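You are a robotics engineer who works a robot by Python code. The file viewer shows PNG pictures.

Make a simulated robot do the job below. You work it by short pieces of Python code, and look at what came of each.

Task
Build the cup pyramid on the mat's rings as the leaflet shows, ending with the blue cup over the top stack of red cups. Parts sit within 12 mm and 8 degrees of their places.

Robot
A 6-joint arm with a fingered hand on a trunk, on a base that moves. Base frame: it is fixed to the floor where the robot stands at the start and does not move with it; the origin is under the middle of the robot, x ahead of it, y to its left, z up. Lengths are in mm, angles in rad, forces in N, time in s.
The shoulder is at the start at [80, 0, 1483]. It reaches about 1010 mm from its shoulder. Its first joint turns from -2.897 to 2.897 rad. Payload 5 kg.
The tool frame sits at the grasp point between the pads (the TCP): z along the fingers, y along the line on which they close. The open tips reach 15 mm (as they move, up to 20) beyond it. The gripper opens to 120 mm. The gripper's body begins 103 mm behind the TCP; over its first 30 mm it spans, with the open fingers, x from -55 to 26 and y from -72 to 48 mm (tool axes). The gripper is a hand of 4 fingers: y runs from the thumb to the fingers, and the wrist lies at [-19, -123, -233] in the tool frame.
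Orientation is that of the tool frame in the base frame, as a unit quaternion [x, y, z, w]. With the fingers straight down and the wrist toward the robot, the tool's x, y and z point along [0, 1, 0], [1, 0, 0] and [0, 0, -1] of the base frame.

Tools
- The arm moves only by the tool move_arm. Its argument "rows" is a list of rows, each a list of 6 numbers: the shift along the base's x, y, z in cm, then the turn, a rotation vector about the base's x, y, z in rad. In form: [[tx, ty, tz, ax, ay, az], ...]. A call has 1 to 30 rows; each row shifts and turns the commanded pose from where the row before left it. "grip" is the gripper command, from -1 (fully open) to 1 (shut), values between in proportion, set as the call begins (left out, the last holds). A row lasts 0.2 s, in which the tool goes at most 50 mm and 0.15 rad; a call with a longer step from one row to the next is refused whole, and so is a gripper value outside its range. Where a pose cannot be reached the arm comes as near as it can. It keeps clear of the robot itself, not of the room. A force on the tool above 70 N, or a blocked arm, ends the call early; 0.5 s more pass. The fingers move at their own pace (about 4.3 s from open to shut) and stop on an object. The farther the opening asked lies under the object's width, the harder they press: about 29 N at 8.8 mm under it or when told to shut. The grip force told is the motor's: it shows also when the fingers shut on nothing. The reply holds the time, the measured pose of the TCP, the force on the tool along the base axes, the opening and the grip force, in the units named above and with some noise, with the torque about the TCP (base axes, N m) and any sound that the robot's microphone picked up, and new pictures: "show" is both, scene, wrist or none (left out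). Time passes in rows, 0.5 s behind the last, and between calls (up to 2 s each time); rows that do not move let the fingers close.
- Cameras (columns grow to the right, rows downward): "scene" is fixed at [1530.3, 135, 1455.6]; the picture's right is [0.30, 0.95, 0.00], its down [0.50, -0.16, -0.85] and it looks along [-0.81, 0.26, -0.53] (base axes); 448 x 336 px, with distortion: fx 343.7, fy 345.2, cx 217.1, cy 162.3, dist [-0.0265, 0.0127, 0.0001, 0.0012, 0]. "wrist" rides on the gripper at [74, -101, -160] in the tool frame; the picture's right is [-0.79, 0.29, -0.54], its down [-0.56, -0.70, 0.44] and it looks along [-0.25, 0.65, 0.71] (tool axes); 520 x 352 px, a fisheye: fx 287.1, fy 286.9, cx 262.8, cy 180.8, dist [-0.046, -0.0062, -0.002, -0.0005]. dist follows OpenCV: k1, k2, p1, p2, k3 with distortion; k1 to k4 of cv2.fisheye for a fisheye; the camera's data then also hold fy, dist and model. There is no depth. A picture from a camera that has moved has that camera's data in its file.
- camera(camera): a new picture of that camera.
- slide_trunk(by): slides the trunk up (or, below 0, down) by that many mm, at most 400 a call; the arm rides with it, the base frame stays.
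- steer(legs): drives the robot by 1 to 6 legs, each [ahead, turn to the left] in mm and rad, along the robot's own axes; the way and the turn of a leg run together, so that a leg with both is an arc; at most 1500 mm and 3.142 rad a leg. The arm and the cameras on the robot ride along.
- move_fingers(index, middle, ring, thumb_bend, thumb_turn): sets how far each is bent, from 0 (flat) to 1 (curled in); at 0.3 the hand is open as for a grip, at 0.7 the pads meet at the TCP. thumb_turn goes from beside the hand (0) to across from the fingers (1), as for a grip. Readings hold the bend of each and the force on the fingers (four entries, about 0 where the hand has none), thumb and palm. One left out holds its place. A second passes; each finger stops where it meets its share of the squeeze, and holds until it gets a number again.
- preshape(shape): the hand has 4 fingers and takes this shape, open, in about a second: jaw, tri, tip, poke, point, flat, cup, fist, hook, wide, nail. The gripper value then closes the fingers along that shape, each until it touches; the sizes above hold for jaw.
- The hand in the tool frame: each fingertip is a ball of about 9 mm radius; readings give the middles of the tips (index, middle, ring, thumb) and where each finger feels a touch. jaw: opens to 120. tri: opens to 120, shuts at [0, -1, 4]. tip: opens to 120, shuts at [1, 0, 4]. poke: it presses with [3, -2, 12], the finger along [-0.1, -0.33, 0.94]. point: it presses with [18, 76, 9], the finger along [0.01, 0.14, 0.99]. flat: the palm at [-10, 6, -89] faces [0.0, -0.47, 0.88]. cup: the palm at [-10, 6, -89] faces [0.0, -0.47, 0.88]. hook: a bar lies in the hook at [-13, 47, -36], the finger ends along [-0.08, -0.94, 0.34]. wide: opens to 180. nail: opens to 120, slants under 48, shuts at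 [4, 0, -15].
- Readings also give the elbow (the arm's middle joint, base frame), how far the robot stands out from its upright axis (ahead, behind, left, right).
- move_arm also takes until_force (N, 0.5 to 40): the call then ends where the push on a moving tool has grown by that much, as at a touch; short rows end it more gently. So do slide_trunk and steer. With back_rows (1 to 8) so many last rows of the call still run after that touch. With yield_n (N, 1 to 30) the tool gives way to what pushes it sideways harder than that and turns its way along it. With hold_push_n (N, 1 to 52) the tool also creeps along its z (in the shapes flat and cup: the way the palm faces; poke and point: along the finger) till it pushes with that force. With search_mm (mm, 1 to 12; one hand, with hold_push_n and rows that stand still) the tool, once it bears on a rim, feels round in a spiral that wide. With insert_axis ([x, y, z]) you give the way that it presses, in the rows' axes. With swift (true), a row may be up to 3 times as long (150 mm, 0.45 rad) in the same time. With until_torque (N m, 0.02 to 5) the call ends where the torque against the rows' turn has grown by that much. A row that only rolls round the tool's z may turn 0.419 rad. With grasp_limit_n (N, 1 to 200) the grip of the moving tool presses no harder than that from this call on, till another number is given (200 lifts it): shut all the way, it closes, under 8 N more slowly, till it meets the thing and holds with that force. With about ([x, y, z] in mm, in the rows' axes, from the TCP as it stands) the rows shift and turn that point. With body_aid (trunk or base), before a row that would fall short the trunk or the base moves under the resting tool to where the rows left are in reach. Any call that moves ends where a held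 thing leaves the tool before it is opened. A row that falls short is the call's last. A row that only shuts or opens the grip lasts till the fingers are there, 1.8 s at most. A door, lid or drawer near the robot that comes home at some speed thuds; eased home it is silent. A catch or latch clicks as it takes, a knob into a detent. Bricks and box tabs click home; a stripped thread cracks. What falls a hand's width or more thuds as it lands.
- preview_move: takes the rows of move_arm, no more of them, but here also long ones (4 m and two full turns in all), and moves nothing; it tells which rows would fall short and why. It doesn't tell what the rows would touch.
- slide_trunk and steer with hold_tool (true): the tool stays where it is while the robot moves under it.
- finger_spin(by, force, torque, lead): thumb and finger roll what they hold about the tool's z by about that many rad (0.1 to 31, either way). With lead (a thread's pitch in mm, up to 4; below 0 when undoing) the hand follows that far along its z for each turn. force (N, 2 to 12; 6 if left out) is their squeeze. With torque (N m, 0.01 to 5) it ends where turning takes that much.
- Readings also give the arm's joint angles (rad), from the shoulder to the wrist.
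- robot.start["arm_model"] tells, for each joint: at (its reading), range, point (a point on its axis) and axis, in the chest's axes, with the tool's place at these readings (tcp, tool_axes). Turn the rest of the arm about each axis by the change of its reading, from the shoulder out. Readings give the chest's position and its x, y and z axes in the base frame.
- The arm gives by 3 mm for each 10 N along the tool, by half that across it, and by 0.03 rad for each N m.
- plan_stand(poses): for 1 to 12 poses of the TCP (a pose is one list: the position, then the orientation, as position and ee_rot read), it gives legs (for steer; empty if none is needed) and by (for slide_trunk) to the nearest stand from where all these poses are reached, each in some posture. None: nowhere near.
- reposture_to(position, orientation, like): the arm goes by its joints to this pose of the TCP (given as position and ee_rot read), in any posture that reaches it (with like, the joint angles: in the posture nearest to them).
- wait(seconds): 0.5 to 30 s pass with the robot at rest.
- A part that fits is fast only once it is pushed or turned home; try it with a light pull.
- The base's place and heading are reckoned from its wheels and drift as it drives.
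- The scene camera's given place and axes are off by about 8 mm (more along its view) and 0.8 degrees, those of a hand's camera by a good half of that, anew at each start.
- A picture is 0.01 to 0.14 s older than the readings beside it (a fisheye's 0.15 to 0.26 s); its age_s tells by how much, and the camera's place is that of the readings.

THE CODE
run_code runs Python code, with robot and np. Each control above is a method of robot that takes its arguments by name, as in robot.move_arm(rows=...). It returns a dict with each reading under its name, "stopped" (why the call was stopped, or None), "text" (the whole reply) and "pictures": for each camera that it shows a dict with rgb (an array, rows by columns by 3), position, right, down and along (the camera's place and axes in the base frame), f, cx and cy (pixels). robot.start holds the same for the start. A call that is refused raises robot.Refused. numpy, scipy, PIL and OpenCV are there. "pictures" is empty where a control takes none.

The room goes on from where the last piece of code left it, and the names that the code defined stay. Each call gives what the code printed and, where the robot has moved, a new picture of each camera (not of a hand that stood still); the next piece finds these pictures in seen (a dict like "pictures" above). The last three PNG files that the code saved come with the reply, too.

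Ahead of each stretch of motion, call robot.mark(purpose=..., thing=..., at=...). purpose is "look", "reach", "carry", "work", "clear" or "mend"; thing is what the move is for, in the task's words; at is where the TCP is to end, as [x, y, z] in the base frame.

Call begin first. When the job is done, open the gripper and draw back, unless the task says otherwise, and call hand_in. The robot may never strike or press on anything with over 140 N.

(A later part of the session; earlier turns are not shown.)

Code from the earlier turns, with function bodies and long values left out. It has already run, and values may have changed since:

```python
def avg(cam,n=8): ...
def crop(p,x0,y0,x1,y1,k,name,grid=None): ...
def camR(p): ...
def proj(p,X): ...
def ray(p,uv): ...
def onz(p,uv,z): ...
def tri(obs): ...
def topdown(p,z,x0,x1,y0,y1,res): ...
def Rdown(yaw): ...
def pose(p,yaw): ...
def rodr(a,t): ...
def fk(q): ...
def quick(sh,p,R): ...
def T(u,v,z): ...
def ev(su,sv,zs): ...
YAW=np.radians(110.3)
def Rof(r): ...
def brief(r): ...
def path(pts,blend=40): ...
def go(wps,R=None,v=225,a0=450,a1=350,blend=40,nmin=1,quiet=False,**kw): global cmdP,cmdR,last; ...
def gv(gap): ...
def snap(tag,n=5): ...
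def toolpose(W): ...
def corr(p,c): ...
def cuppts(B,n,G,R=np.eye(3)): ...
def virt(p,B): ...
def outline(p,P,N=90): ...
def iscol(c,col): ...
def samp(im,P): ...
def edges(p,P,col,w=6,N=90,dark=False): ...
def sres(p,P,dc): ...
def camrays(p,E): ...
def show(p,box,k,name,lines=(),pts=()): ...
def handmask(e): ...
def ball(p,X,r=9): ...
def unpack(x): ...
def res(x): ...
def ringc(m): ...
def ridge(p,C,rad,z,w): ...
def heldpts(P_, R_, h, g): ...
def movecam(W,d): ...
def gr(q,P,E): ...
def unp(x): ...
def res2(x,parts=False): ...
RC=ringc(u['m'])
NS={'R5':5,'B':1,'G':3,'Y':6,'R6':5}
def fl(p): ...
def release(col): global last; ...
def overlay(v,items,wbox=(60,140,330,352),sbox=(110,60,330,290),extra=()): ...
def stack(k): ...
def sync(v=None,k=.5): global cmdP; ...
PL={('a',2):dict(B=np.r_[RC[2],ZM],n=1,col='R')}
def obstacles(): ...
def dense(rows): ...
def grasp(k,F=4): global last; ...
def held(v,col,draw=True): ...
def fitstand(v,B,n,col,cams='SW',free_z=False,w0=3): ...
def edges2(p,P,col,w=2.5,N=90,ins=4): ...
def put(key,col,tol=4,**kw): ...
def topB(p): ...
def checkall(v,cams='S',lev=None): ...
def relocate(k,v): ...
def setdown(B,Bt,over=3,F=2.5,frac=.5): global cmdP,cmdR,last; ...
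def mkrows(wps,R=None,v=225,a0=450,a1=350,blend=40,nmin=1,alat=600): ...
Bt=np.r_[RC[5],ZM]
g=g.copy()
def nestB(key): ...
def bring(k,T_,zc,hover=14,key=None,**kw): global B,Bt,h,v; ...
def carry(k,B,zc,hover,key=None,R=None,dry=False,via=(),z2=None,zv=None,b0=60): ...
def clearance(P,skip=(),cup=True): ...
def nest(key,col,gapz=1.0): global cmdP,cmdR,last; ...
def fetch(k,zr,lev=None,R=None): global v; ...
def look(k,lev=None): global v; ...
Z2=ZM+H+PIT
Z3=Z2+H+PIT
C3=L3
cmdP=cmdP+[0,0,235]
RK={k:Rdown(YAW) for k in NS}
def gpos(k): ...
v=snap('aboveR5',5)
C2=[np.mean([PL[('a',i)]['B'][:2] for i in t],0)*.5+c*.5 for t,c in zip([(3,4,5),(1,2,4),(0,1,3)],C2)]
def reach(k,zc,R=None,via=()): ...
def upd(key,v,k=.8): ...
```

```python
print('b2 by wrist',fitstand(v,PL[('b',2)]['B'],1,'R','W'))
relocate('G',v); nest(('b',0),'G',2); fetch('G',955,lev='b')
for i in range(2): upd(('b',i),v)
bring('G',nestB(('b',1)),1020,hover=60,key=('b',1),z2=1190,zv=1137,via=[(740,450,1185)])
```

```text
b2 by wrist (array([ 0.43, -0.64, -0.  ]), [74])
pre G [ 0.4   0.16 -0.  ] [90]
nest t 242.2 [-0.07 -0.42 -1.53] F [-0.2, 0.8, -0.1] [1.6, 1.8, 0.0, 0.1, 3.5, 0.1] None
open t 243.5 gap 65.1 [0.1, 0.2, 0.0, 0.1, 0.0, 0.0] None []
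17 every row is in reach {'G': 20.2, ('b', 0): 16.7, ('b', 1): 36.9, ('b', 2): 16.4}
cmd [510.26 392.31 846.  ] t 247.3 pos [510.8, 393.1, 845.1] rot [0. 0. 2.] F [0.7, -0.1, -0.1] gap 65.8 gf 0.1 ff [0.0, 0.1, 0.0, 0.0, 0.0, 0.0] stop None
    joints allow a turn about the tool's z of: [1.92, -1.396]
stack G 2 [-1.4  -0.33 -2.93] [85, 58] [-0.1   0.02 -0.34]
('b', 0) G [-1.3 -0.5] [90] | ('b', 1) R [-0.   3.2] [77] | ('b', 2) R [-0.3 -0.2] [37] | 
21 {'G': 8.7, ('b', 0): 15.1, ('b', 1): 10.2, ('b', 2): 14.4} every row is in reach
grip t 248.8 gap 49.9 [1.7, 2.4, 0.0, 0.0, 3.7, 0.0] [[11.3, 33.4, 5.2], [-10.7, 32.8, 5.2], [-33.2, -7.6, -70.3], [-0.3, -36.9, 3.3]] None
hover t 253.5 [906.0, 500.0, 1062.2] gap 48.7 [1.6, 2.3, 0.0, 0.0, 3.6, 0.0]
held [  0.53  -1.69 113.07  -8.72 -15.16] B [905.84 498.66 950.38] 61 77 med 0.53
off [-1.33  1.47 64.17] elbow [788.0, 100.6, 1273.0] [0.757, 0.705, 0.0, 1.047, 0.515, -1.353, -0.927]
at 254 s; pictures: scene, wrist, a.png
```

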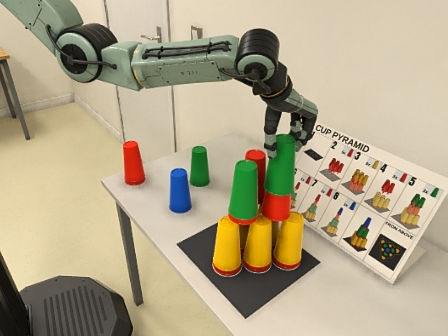

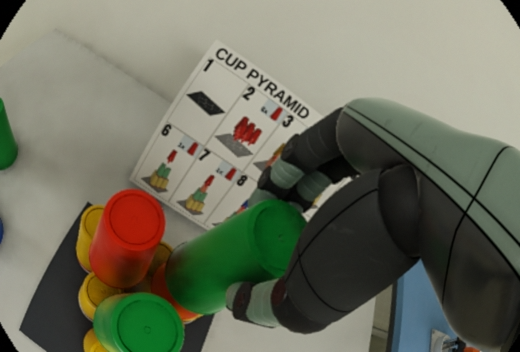

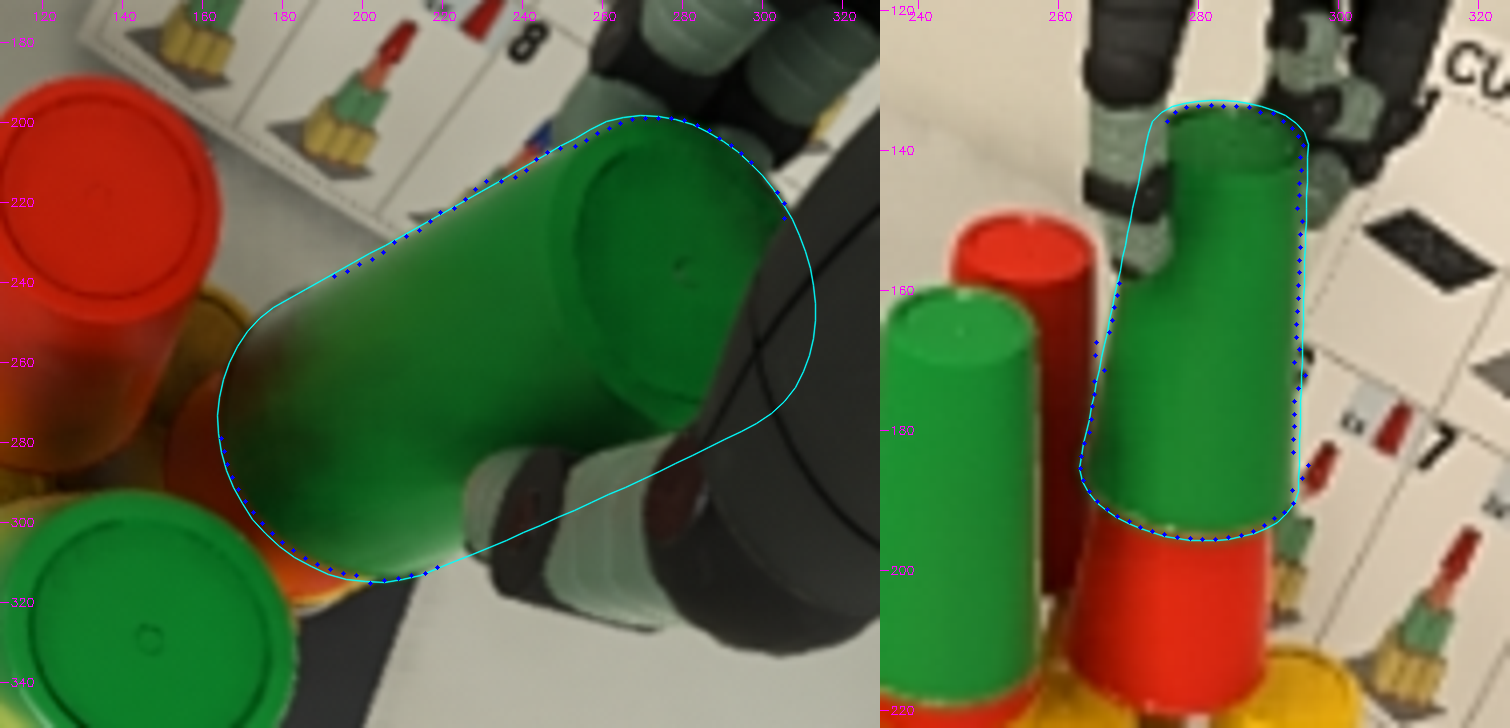

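```python
print('b2 by wrist',fitstand(v,PL[('b',2)]['B'],1,'R','W'),fitstand(v,PL[('b',2)]['B'],1,'R','SW'))
relocate('G',v); Bt=Bt+[.5,-.8,0]; nest(('b',1),'G',2); fetch('G',945,lev='b')
for i in range(2): upd(('b',i),v)
bring('G',nestB(('b',2)),1010,hover=60,key=('b',2),z2=1187,zv=1137,via=[(690,432,1180)])
```

```text
b2 by wrist (array([0.47, 0.33, 0.01]), [80]) (array([0.45, 0.14, 0.01]), [40, 80])
pre G [ 0.98  0.13 -0.  ] [90]
nest t 255.5 [0.53 1.22 0.47] F [0.6, 0.1, -0.8] [1.5, 2.2, 0.1, 0.1, 3.7, 0.1] None
open t 257.0 gap 66.1 [0.0, 0.0, 0.0, 0.1, 0.1, 0.1] None []
18 every row is in reach {'G': 23.9, ('b', 0): 18.7, ('b', 1): 16.3, ('b', 2): 4.0}
Traceback (most recent call last):
  File "code49", line 2, in <module>
    relocate('G',v); Bt=Bt+[.5,-.8,0]; nest(('b',1),'G',2); fetch('G',945,lev='b')
                                                            ~~~~~^^^^^^^^^^^^^^^^^
  File "code36", line 3, in fetch
    reach(k,zr,Rdown(YAW) if R is None else R); look(k,lev)
    ~~~~~^^^^^^^^^^^^^^^^^^^^^^^^^^^^^^^^^^^^^
  File "code44", line 8, in reach
    print(len(rows),pv,c); assert pv.startswith('every') and all(x>8 for x in c.values())
                                  ^^^^^^^^^^^^^^^^^^^^^^^^^^^^^^^^^^^^^^^^^^^^^^^^^^^^^^^
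AssertionError
at 257 s; pictures: scene, wrist
```

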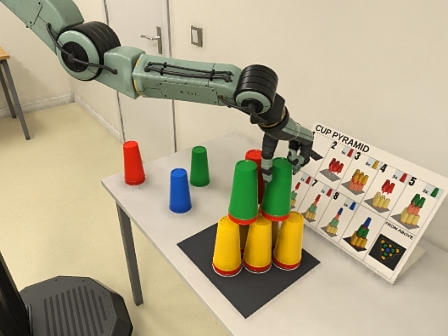

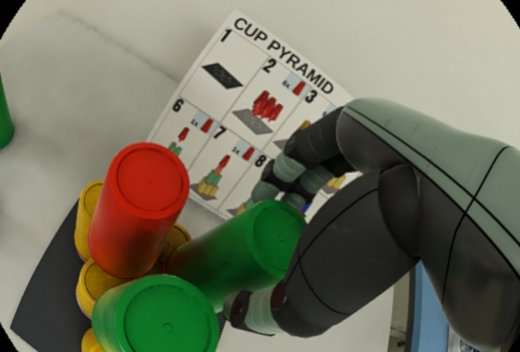

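```python
reach('G',945,RK['G'],via=[(760,458,1085)]); look('G',lev='b')
for i in range(2): upd(('b',i),v)
PL[('b',2)]['B'][:2]+=[.4,0]
bring('G',nestB(('b',2)),1010,hover=60,key=('b',2),z2=1187,zv=1137,via=[(690,432,1180)])
```

```text
18 every row is in reach {'G': 25.0, ('b', 0): 23.3, ('b', 1): 23.3, ('b', 2): 38.3}
cmd [509.97 392.17 831.  ] t 261.0 pos [510.6, 392.1, 830.7] rot [ 1.  4. -0.] F [0.0, -0.2, 0.6] gap 66.3 gf 0.1 ff [0.1, 0.0, 0.0, 0.0, 0.0, 0.1] stop None
    joints allow a turn about the tool's z of: [1.745, -1.222]
stack G 1 [-0.42  0.31 -1.59] [85, 57] [ 0.25  0.03 -0.08]
('b', 0) G [-0.2 -0. ] [90] | ('b', 1) G [-1.1 -0.4] [88] | ('b', 2) R [-0.2 -0. ] [37] | 
20 {('b', 0): 11.4, ('b', 1): 11.7, ('b', 2): 10.2} every row is in reach
grip t 262.5 gap 48.5 [2.7, 1.7, 0.0, 0.0, 4.3, 0.1] [[10.7, 32.9, 5.2], [-10.5, 32.7, 5.1], [-33.4, -8.0, -70.9], [-0.2, -37.5, 3.5]] None
hover t 266.9 [830.3, 464.9, 1062.7] gap 49.0 [2.2, 1.5, 0.0, 0.1, 3.6, 0.0]
held [  1.46  -2.54 113.91  16.71 -18.41] B [831.3  460.71 947.49] 78 56 med 0.32
off [ 0.42 -1.77 61.29] elbow [735.8, 62.1, 1221.8] [0.677, 0.511, 0.0, 1.391, 0.468, -1.45, -0.785]
at 267 s; pictures: scene, wrist, a.png
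```

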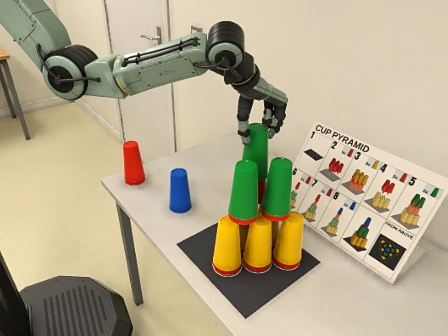

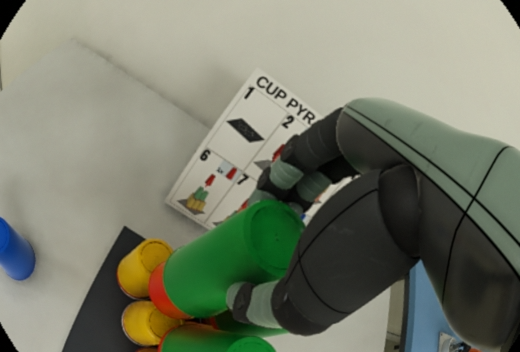

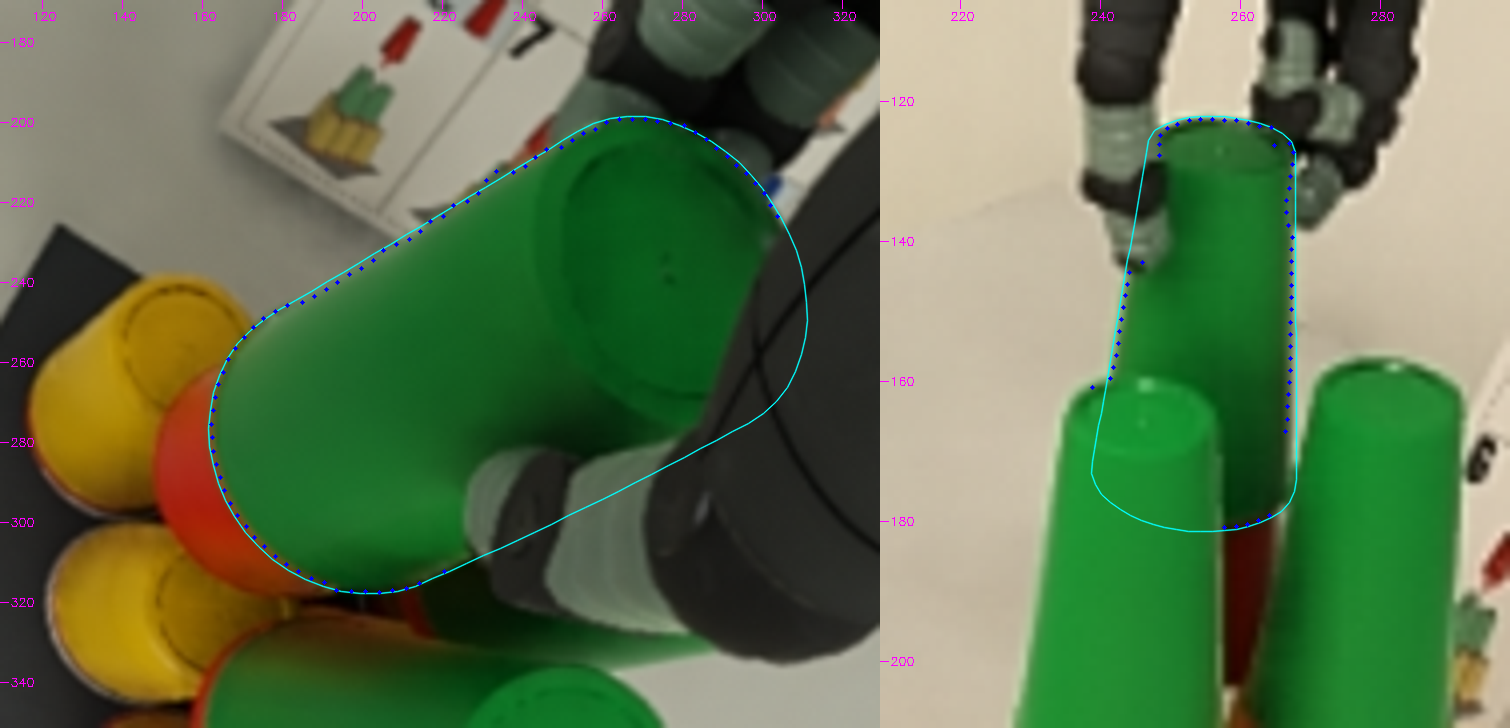

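```python
relocate('R5',v); nest(('b',2),'G',2); fetch('R5',975,lev='b',R=RK['R5'])
for i in range(3): upd(('b',i),v)
print([PL[('b',i)]['B'][:2]-C2[i] for i in range(3)])
T3=.5*C3+.5*np.mean([PL[('b',i)]['B'][:2] for i in range(3)],0); print(T3,C3)
bring('R5',np.r_[T3,Z3],1020,hover=12,R=Rdown(YAW),z2=1205,zv=1165,via=[(750,400,1195)])
```

```text
pre R5 [0.85 0.89 0.  ] [90]
nest t 268.6 [-0.11 -0.48  0.63] F [0.6, 0.0, 0.0] [2.2, 1.5, 0.1, 0.0, 3.5, 0.0] None
open t 270.1 gap 65.7 [0.0, 0.0, 0.0, 0.0, 0.0, 0.1] None []
19 every row is in reach {'R5': 27.2, ('b', 0): 25.8, ('b', 1): 25.8, ('b', 2): 25.8}
cmd [440.01 162.91 846.  ] t 274.3 pos [439.8, 164.2, 845.0] rot [ 2. -2.  1.] F [0.4, 0.5, 0.9] gap 65.8 gf 0.2 ff [0.0, 0.0, 0.0, 0.1, 0.0, 0.0] stop None
    joints allow a turn about the tool's z of: [1.571, -0.349]
stack R5 2 [-3.4   0.11 -3.37] [73, 60] [-0.41  0.41 -0.43]
('b', 0) G [ 0.1 -0.4] [69] | ('b', 1) G [-0.3 -0. ] [82] | ('b', 2) G [-2.8 -0.1] [40] | 
[array([-0.66, -1.2 ]), array([-2.53,  2.18]), array([-3.43, -1.08])]
[878.16 456.81] [879.47 456.69]
22 {'R5': 7.7, ('b', 0): 8.0, ('b', 1): 8.0, ('b', 2): 8.0} every row is in reach
grip t 275.8 gap 50.3 [1.6, 1.8, 0.0, 0.1, 3.7, 0.1] [[11.8, 32.6, 4.9], [-10.8, 32.9, 4.7], [-32.6, -7.9, -70.2], [0.5, -37.3, 2.3]] None
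hover t 280.7 [876.9, 459.3, 1149.6] gap 50.2 [2.1, 1.9, 0.0, 0.1, 4.1, 0.0]
held [  0.8   -2.13 110.78  -6.15  17.91] B [ 875.56  456.12 1038.1 ] 79 81 med 0.3
off [-2.6  -0.69 16.39] elbow [772.9, 81.4, 1248.9] [0.754, 0.623, 0.0, 1.463, 0.499, -1.641, -0.759]
at 281 s; pictures: scene, wrist, a.png
```

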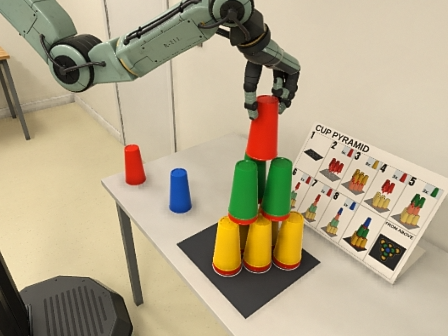

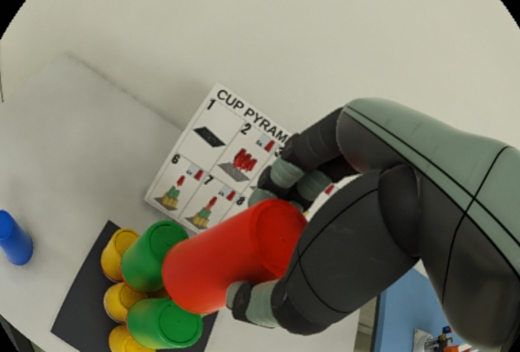

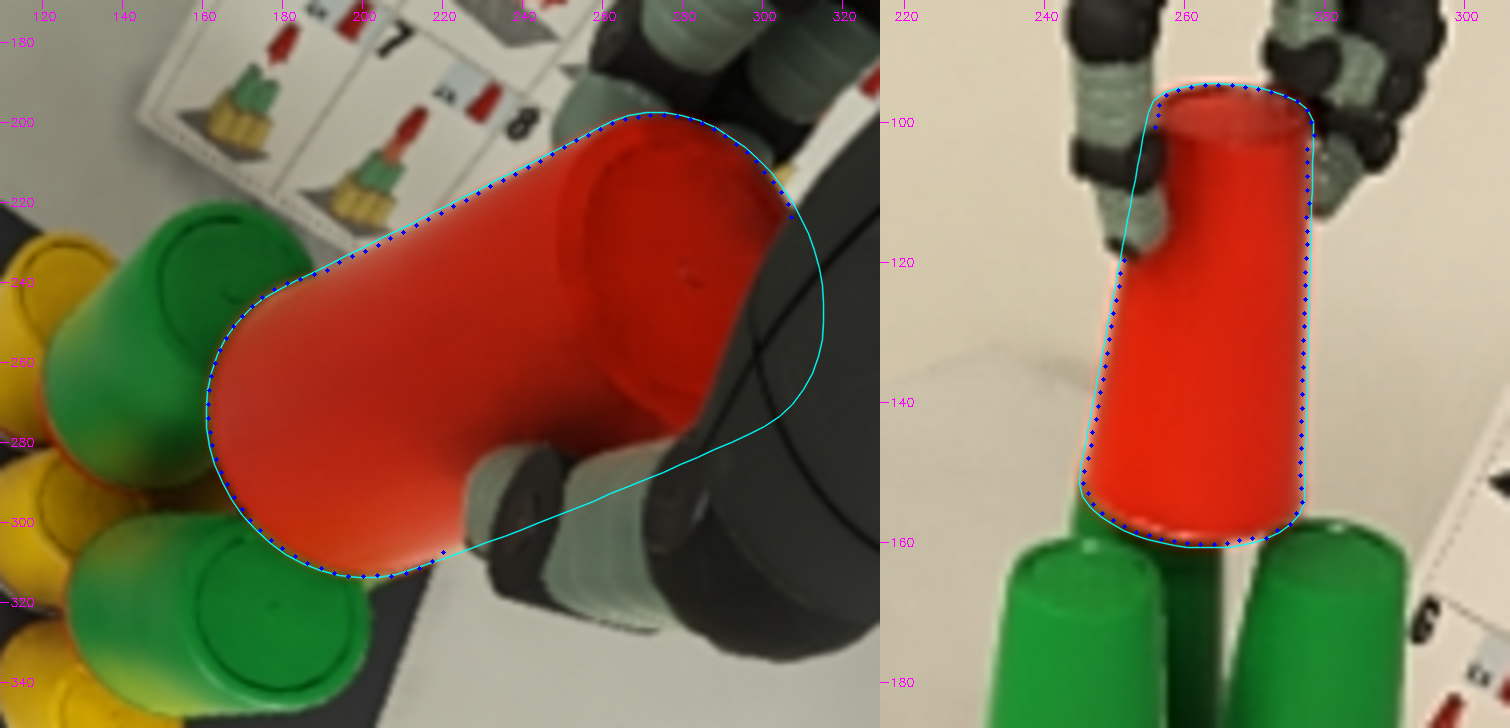

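```python
checkall(v,'W','b')
relocate('R5',v); put(('c',0),'R',F=2,over=2.5); fetch('R5',975,lev='bc',R=RK['R5'])
upd(('c',0),v,.6)
NS['R5']-=1
for via in ([(720,470,1290)],[(700,440,1260)],[(740,490,1315)]):
    carry('R5',nestB(('c',0)),960,60,('c',0),R=Rdown(YAW),dry=True,via=via,z2=1332,zv=1285)
NS['R5']+=1
overlay(v,[stack('R5')]+[cuppts(topB(p),1,g) for k,p in PL.items() if k[0]!='a'],sbox=(190,80,330,290))
```

```text
('b', 0) G [ 2.2 -1.1] [61] | ('b', 1) G [0. 0.] [0] | ('b', 2) G [ 2.2 -0.9] [57] | 
pre R5 [ 2.53  2.39 -0.  ] [90]
down t 282.5 [878.2, 460.2, 1134.4] rv [  0.2  -16.79   0.  ] dz 1.3 F [0.1, -0.2, 0.7] touch
open t 284.3 gap 64.9 [0.0, 0.1, 0.0, 0.0, 0.0, 0.1] None []
21 every row is in reach {'R5': 36.5, ('c', 0): 4.7}
Traceback (most recent call last):
  File "code52", line 2, in <module>
    relocate('R5',v); put(('c',0),'R',F=2,over=2.5); fetch('R5',975,lev='bc',R=RK['R5'])
                                                     ~~~~~^^^^^^^^^^^^^^^^^^^^^^^^^^^^^^
  File "code36", line 3, in fetch
    reach(k,zr,Rdown(YAW) if R is None else R); look(k,lev)
    ~~~~~^^^^^^^^^^^^^^^^^^^^^^^^^^^^^^^^^^^^^
  File "code44", line 8, in reach
    print(len(rows),pv,c); assert pv.startswith('every') and all(x>8 for x in c.values())
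                                  ^^^^^^^^^^^^^^^^^^^^^^^^^^^^^^^^^^^^^^^^^^^^^^^^^^^^^^^
AssertionError
at 284 s; pictures: scene, wrist
```

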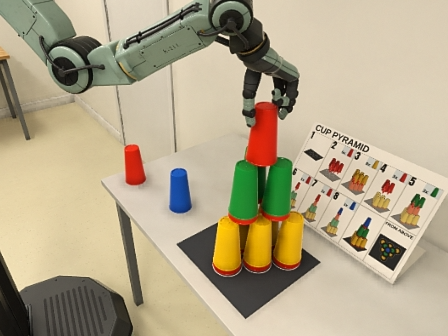

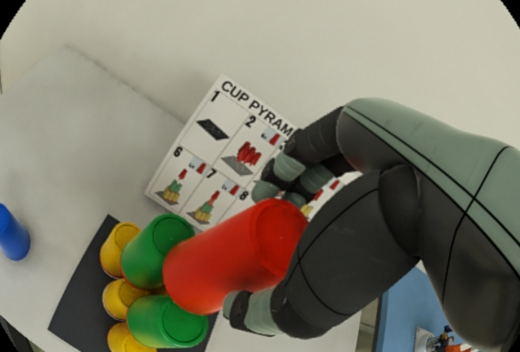

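```python
vv=snap('rel',4); print(fitstand(vv,PL[('c',0)]['B'],1,'R','SW',free_z=True))
reach('R5',965,RK['R5'],via=[(760,410,1215)]); look('R5',lev='bc')
NS['R5']-=1
for via in ([(720,470,1290)],[(700,440,1260)],[(740,490,1315)]):
    carry('R5',nestB(('c',0)),960,60,('c',0),R=Rdown(YAW),dry=True,via=via,z2=1332,zv=1285)
NS['R5']+=1
overlay(v,[stack('R5')]+[cuppts(topB(p),1,g) for k,p in PL.items() if k[0]!='a'],sbox=(190,80,330,290))
```

```text
(array([-1.44, -0.08,  0.73]), [85, 59])
21 every row is in reach {'R5': 33.3, ('c', 0): 23.3}
cmd [439.41 164.66 831.  ] t 288.9 pos [437.9, 166.4, 830.5] rot [3. 4. 3.] F [-0.1, -0.9, 0.0] gap 65.0 gf 0.1 ff [0.0, 0.0, 0.0, 0.0, 0.1, 0.1] stop None
    joints allow a turn about the tool's z of: [1.92, -0.349]
stack R5 1 [-1.67  0.56 -2.12] [72, 59] [-0.88  0.44 -0.04]
('b', 0) G [-0.   0.2] [76] | ('b', 1) G [-0.1  0.2] [76] | ('b', 2) G [-1.9 -6. ] [2] | ('c', 0) R [-2.3  0.2] [90] | 
25 {('c', 0): 8.1} every row is in reach
25 {('c', 0): 8.2} every row is in reach
25 {('c', 0): 8.0} every row is in reach
at 289 s; pictures: scene, wrist, a.png, b.png
```

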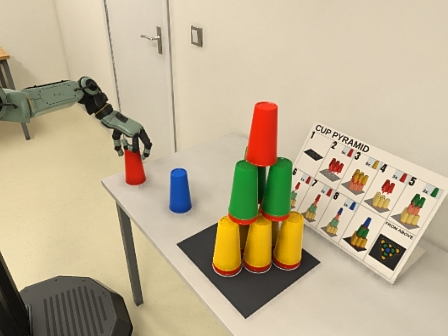

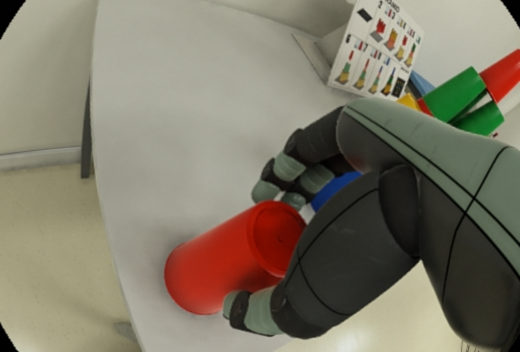

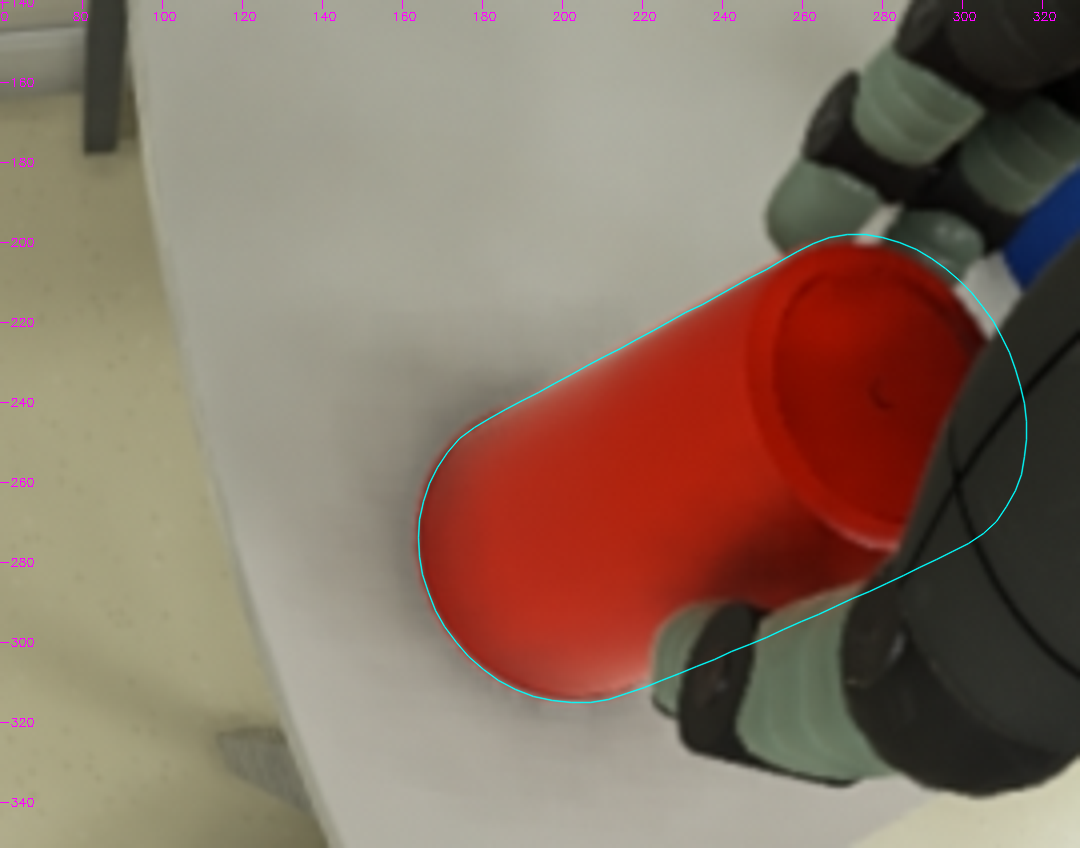

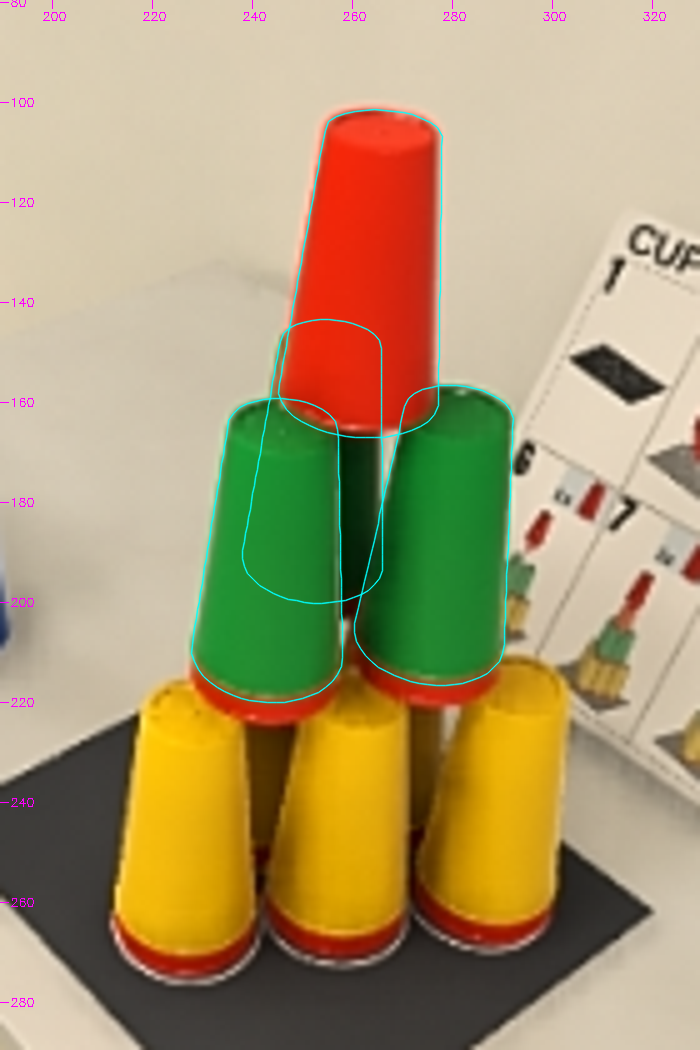

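```python
PL[('c',0)]['B']=PL[('c',0)]['B']+[-1.2,0,.7]
bring('R5',nestB(('c',0)),960,hover=60,key=('c',0),R=Rdown(YAW),via=[(730,485,1310)],z2=1338,zv=1294)
```

```text
25 {('c', 0): 8.3} every row is in reach
grip t 290.2 gap 50.9 [1.8, 1.9, 0.0, 0.0, 3.6, 0.0] [[11.6, 32.7, 3.5], [-10.1, 34.3, 4.6], [-33.1, -8.3, -69.4], [-0.2, -35.1, 2.8]] None
hover t 295.7 [876.2, 459.8, 1214.2] gap 49.4 [2.2, 2.2, 0.0, 0.0, 4.2, 0.0]
held [ -0.5   -0.96 112.51  12.55 -17.94] B [ 877.34  458.34 1101.56] 59 70 med 0.37
off [ 0.38  1.53 64.16] elbow [782.9, 99.8, 1269.0] [0.75, 0.696, 0.0, 1.532, 0.504, -1.763, -0.686]
at 296 s; pictures: scene, wrist, a.png
```

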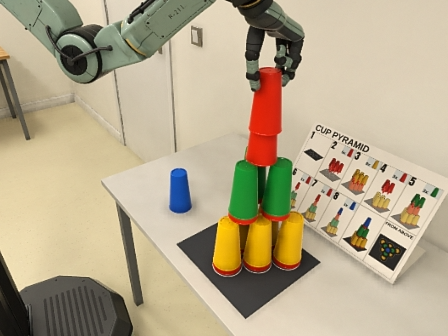

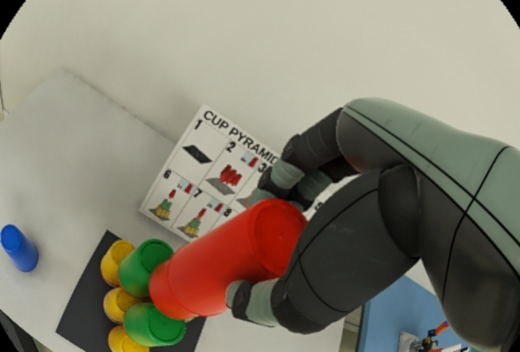

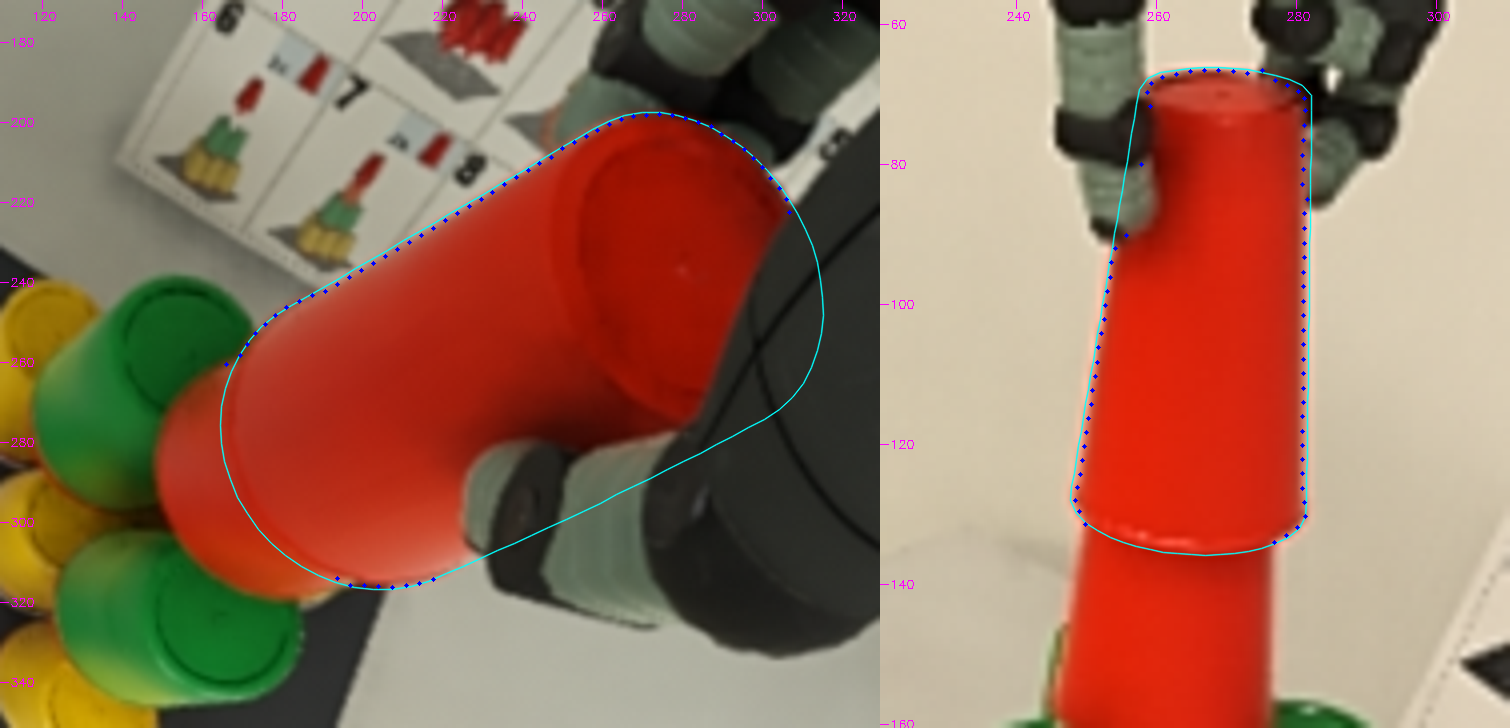

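```python
nest(('c',0),'R',2)
reach('B',990,RK['B'],via=[(760,405,1228)]); look('B',lev='bc')
x,n=fitstand(v,PL[('c',0)]['B'],2,'R','S'); print('top stack',x,n, fitstand(v,PL[('c',0)]['B'],2,'R','S',free_z=True))
NS['B']-=1
for yw,via in ((110.3,[(715,470,1322)]),(95,[(715,470,1322)]),(95,[(725,500,1325)])):
    carry('B',nestB(('c',0)),960,60,('c',0),R=Rdown(np.radians(yw)),dry=True,via=via,z2=1352,zv=1308)
NS['B']+=1
overlay(v,[stack('B')]+[cuppts(p['B'],p['n'],g) for k,p in PL.items() if k[0]!='a'],sbox=(150,80,330,290))
```

```text
nest t 297.5 [ 1.19 -0.04 -0.94] F [0.3, -0.2, 0.6] [2.4, 1.9, 0.0, 0.0, 4.0, 0.1] None
open t 298.9 gap 66.0 [0.1, 0.0, 0.0, 0.0, 0.0, 0.1] None []
18 every row is in reach {('c', 0): 23.6}
cmd [633.71 296.13 831.  ] t 302.8 pos [633.5, 296.9, 829.7] rot [ 2. -2. -0.] F [-0.3, -0.3, -0.9] gap 66.9 gf 0.2 ff [0.0, 0.0, 0.0, 0.1, 0.0, 0.1] stop None
    joints allow a turn about the tool's z of: [3.142, -2.618]
stack B 1 [-1.11 -0.39 -0.74] [82, 59] [-0.24 -0.21 -0.26]
('b', 0) G [0.2 0.1] [76] | ('b', 1) G [0.1 0.1] [75] | ('b', 2) G [-2.6 -0.1] [3] | ('c', 0) R [-0.2  0.6] [75] | 
top stack [0.83 0.18 0.  ] [90] (array([ 1.95, -0.35,  0.7 ]), [90])
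22 {('c', 0): 10.2} every row is in reach
22 {('c', 0): 9.7} every row is in reach
23 {('c', 0): 9.6} every row is in reach
at 303 s; pictures: scene, wrist, a.png, b.png
```

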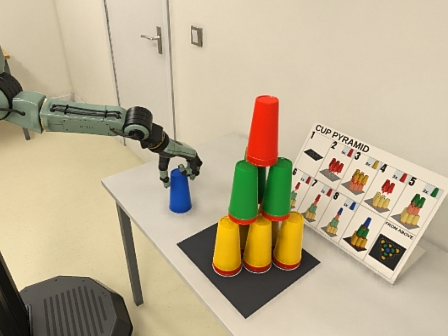

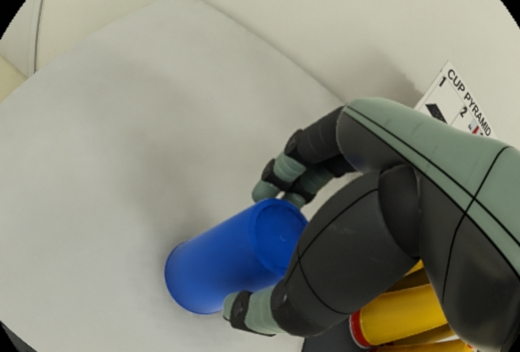

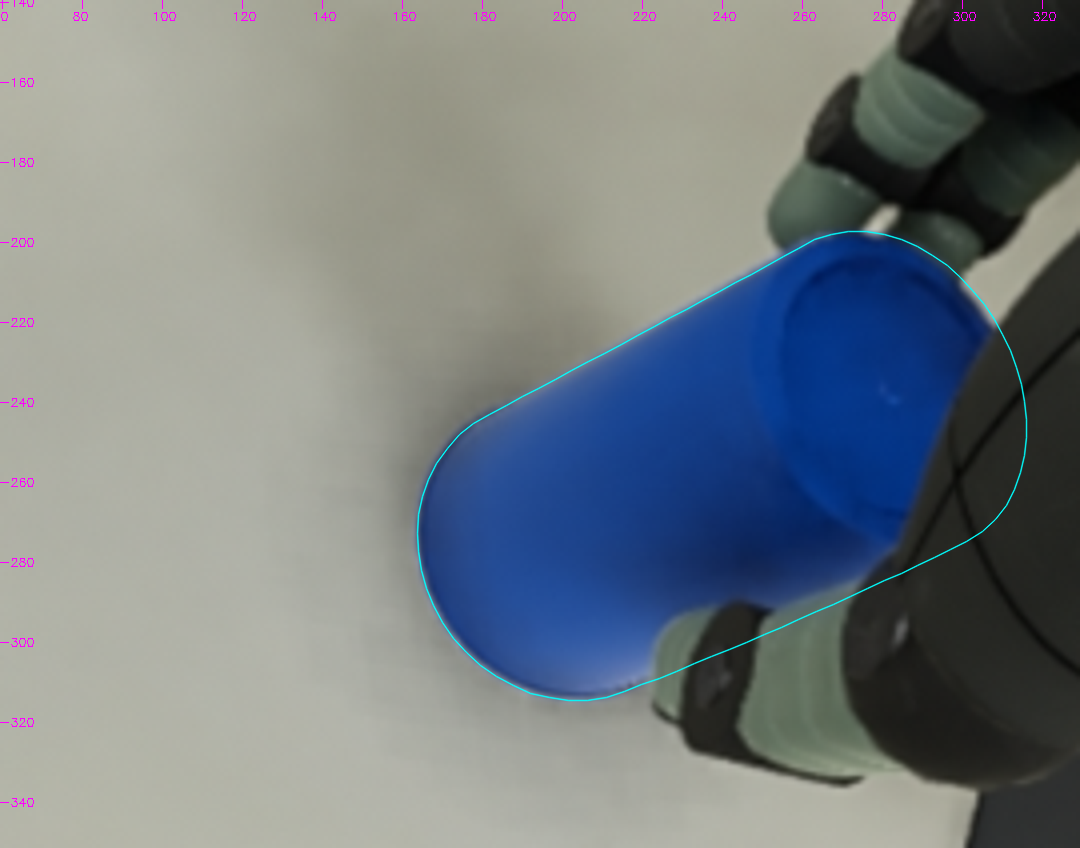

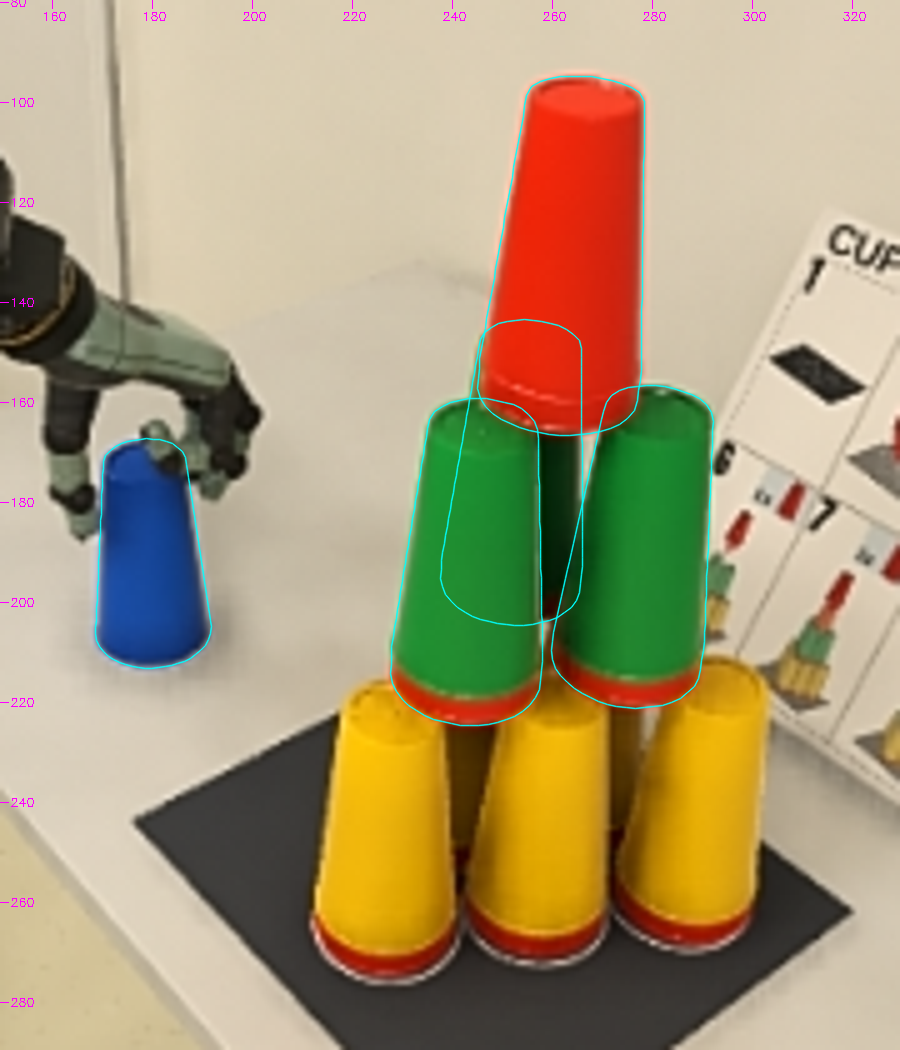

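```python
PL[('c',0)]['B']=PL[('c',0)]['B']+[1,.2,0]
bring('B',nestB(('c',0)),960,hover=60,key=('c',0),R=Rdown(YAW),via=[(715,470,1322)],z2=1352,zv=1308)
```

```text
22 {('c', 0): 10.2} every row is in reach
grip t 304.3 gap 48.1 [1.9, 2.7, 0.0, 0.0, 4.6, 0.0] [[10.7, 31.7, 5.2], [-11.2, 31.2, 5.4], [-33.2, -8.3, -70.6], [-0.4, -38.2, 3.8]] None
hover t 309.1 [876.3, 460.4, 1228.2] gap 48.0 [1.5, 2.6, 0.0, 0.0, 4.0, 0.0]
held [  0.84  -3.78 111.09  -2.85  15.62] B [ 874.81  455.15 1116.77] 78 80 med 0.31
off [-3.15 -1.86 64.37] elbow [785.6, 107.3, 1273.2] [0.75, 0.721, 0.0, 1.536, 0.508, -1.792, -0.675]
at 309 s; pictures: scene, wrist, a.png
```

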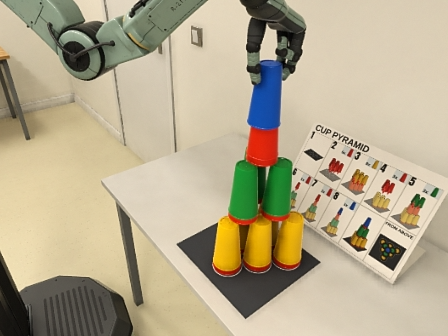

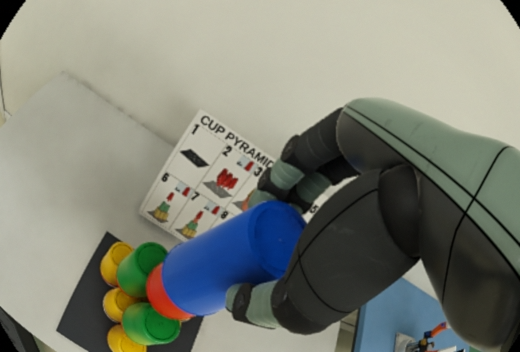

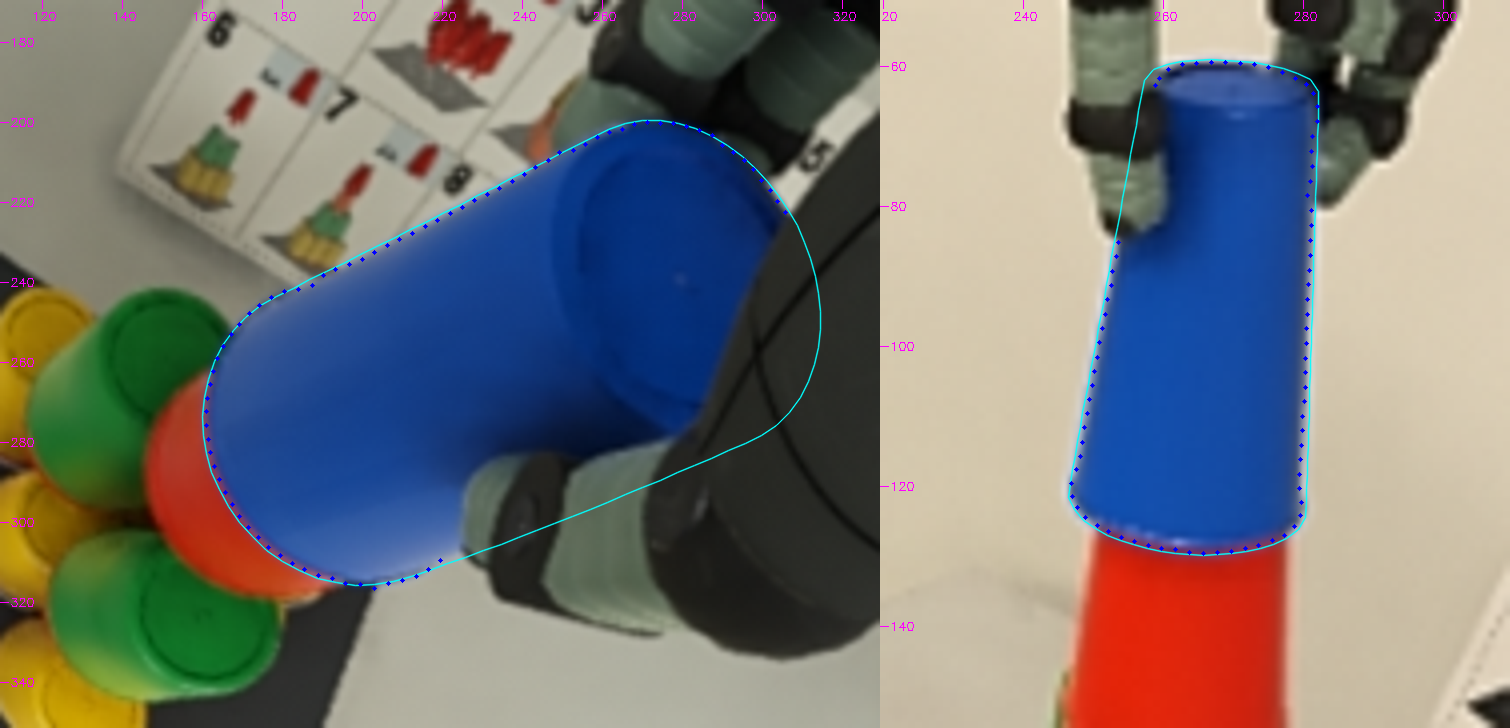

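```python
OPEN=74
nest(('c',0),'B',2)
end=np.array([650,380,1215.]); wp=[cmdP+[0,0,90],end]; kw=dict(blend=[(38,60)],v=220,a0=300,a1=300)
pv=robot.preview_move(rows=mkrows(wp,Rdown(YAW),**kw).tolist())['text']; print(pv); assert pv.startswith('every')
robot.mark(purpose="clear",thing="blue cup and finished pyramid",at=fl(end))
go(wp,Rdown(YAW),grip=-1,**kw)
v=snap('final',10)
NOM={**{('a',i):RC[i] for i in range(6)},('b',0):RC[[3,4,5]].mean(0),('b',1):RC[[1,2,4]].mean(0),('b',2):RC[[0,1,3]].mean(0),('c',0):RC.mean(0)}
for k,p in PL.items():
    x,n=fitstand(v,topB(p),1,p['col'],'S'); print(k,p['n'],p['col'],'last known',(p['B'][:2]-NOM[k]).round(1),'now',(p['B'][:2]+x[:2]-NOM[k]).round(1),n)
crop(v['S'],180,70,330,300,6,'a.png');
```

```text
nest t 311.1 [ 0.59 -0.19  0.73] F [0.0, 0.0, 0.0] [1.6, 2.5, 0.0, 0.0, 3.9, 0.1] None
open t 312.8 gap 75.2 [0.0, 0.0, 0.1, 0.0, 0.1, 0.0] None []
every row is in reach
fingertips at the last pose, as now bent (base frame): [[624.0, 419.0, 1210.0], [645.0, 427.0, 1210.0], [684.0, 384.0, 1281.0], [667.0, 336.0, 1211.0]]
cmd [ 650.  380. 1215.] t 315.6 pos [651.0, 381.5, 1215.6] rot [ 4. -1. -3.] F [0.0, 0.3, 0.2] gap 117.4 gf 0.1 ff [0.0, 0.0, 0.0, 0.0, 0.0, 0.1] stop None
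    joints allow a turn about the tool's z of: [1.047, -0.349]
('a', 2) 2 Y last known [0.8 2.2] now [1.2 2.7] [67]
('a', 1) 2 Y last known [0.  0.6] now [ 1.2 -3.3] [8]
('a', 0) 2 Y last known [-1.1 -1.5] now [-1.1 -1.5] [0]
('a', 4) 2 Y last known [-2.2  0.8] now [-1.6  0.4] [54]
('a', 3) 2 Y last known [-0.8  1.4] now [-0.8  1.4] [0]
('a', 5) 2 Y last known [-1.  -1.3] now [-0.9 -2.2] [70]
('b', 0) 2 G last known [-1.3 -1.1] now [-1.  -0.8] [78]
('b', 1) 2 G last known [-2.8  2.8] now [-2.6  2.9] [74]
('b', 2) 2 G last known [-3.7 -1. ] now [ -0.9 -15.4] [5]
('c', 0) 3 B last known [-1.5  0.3] now [-2.8  1.4] [90]
at 316 s; pictures: scene, wrist, a.png
```

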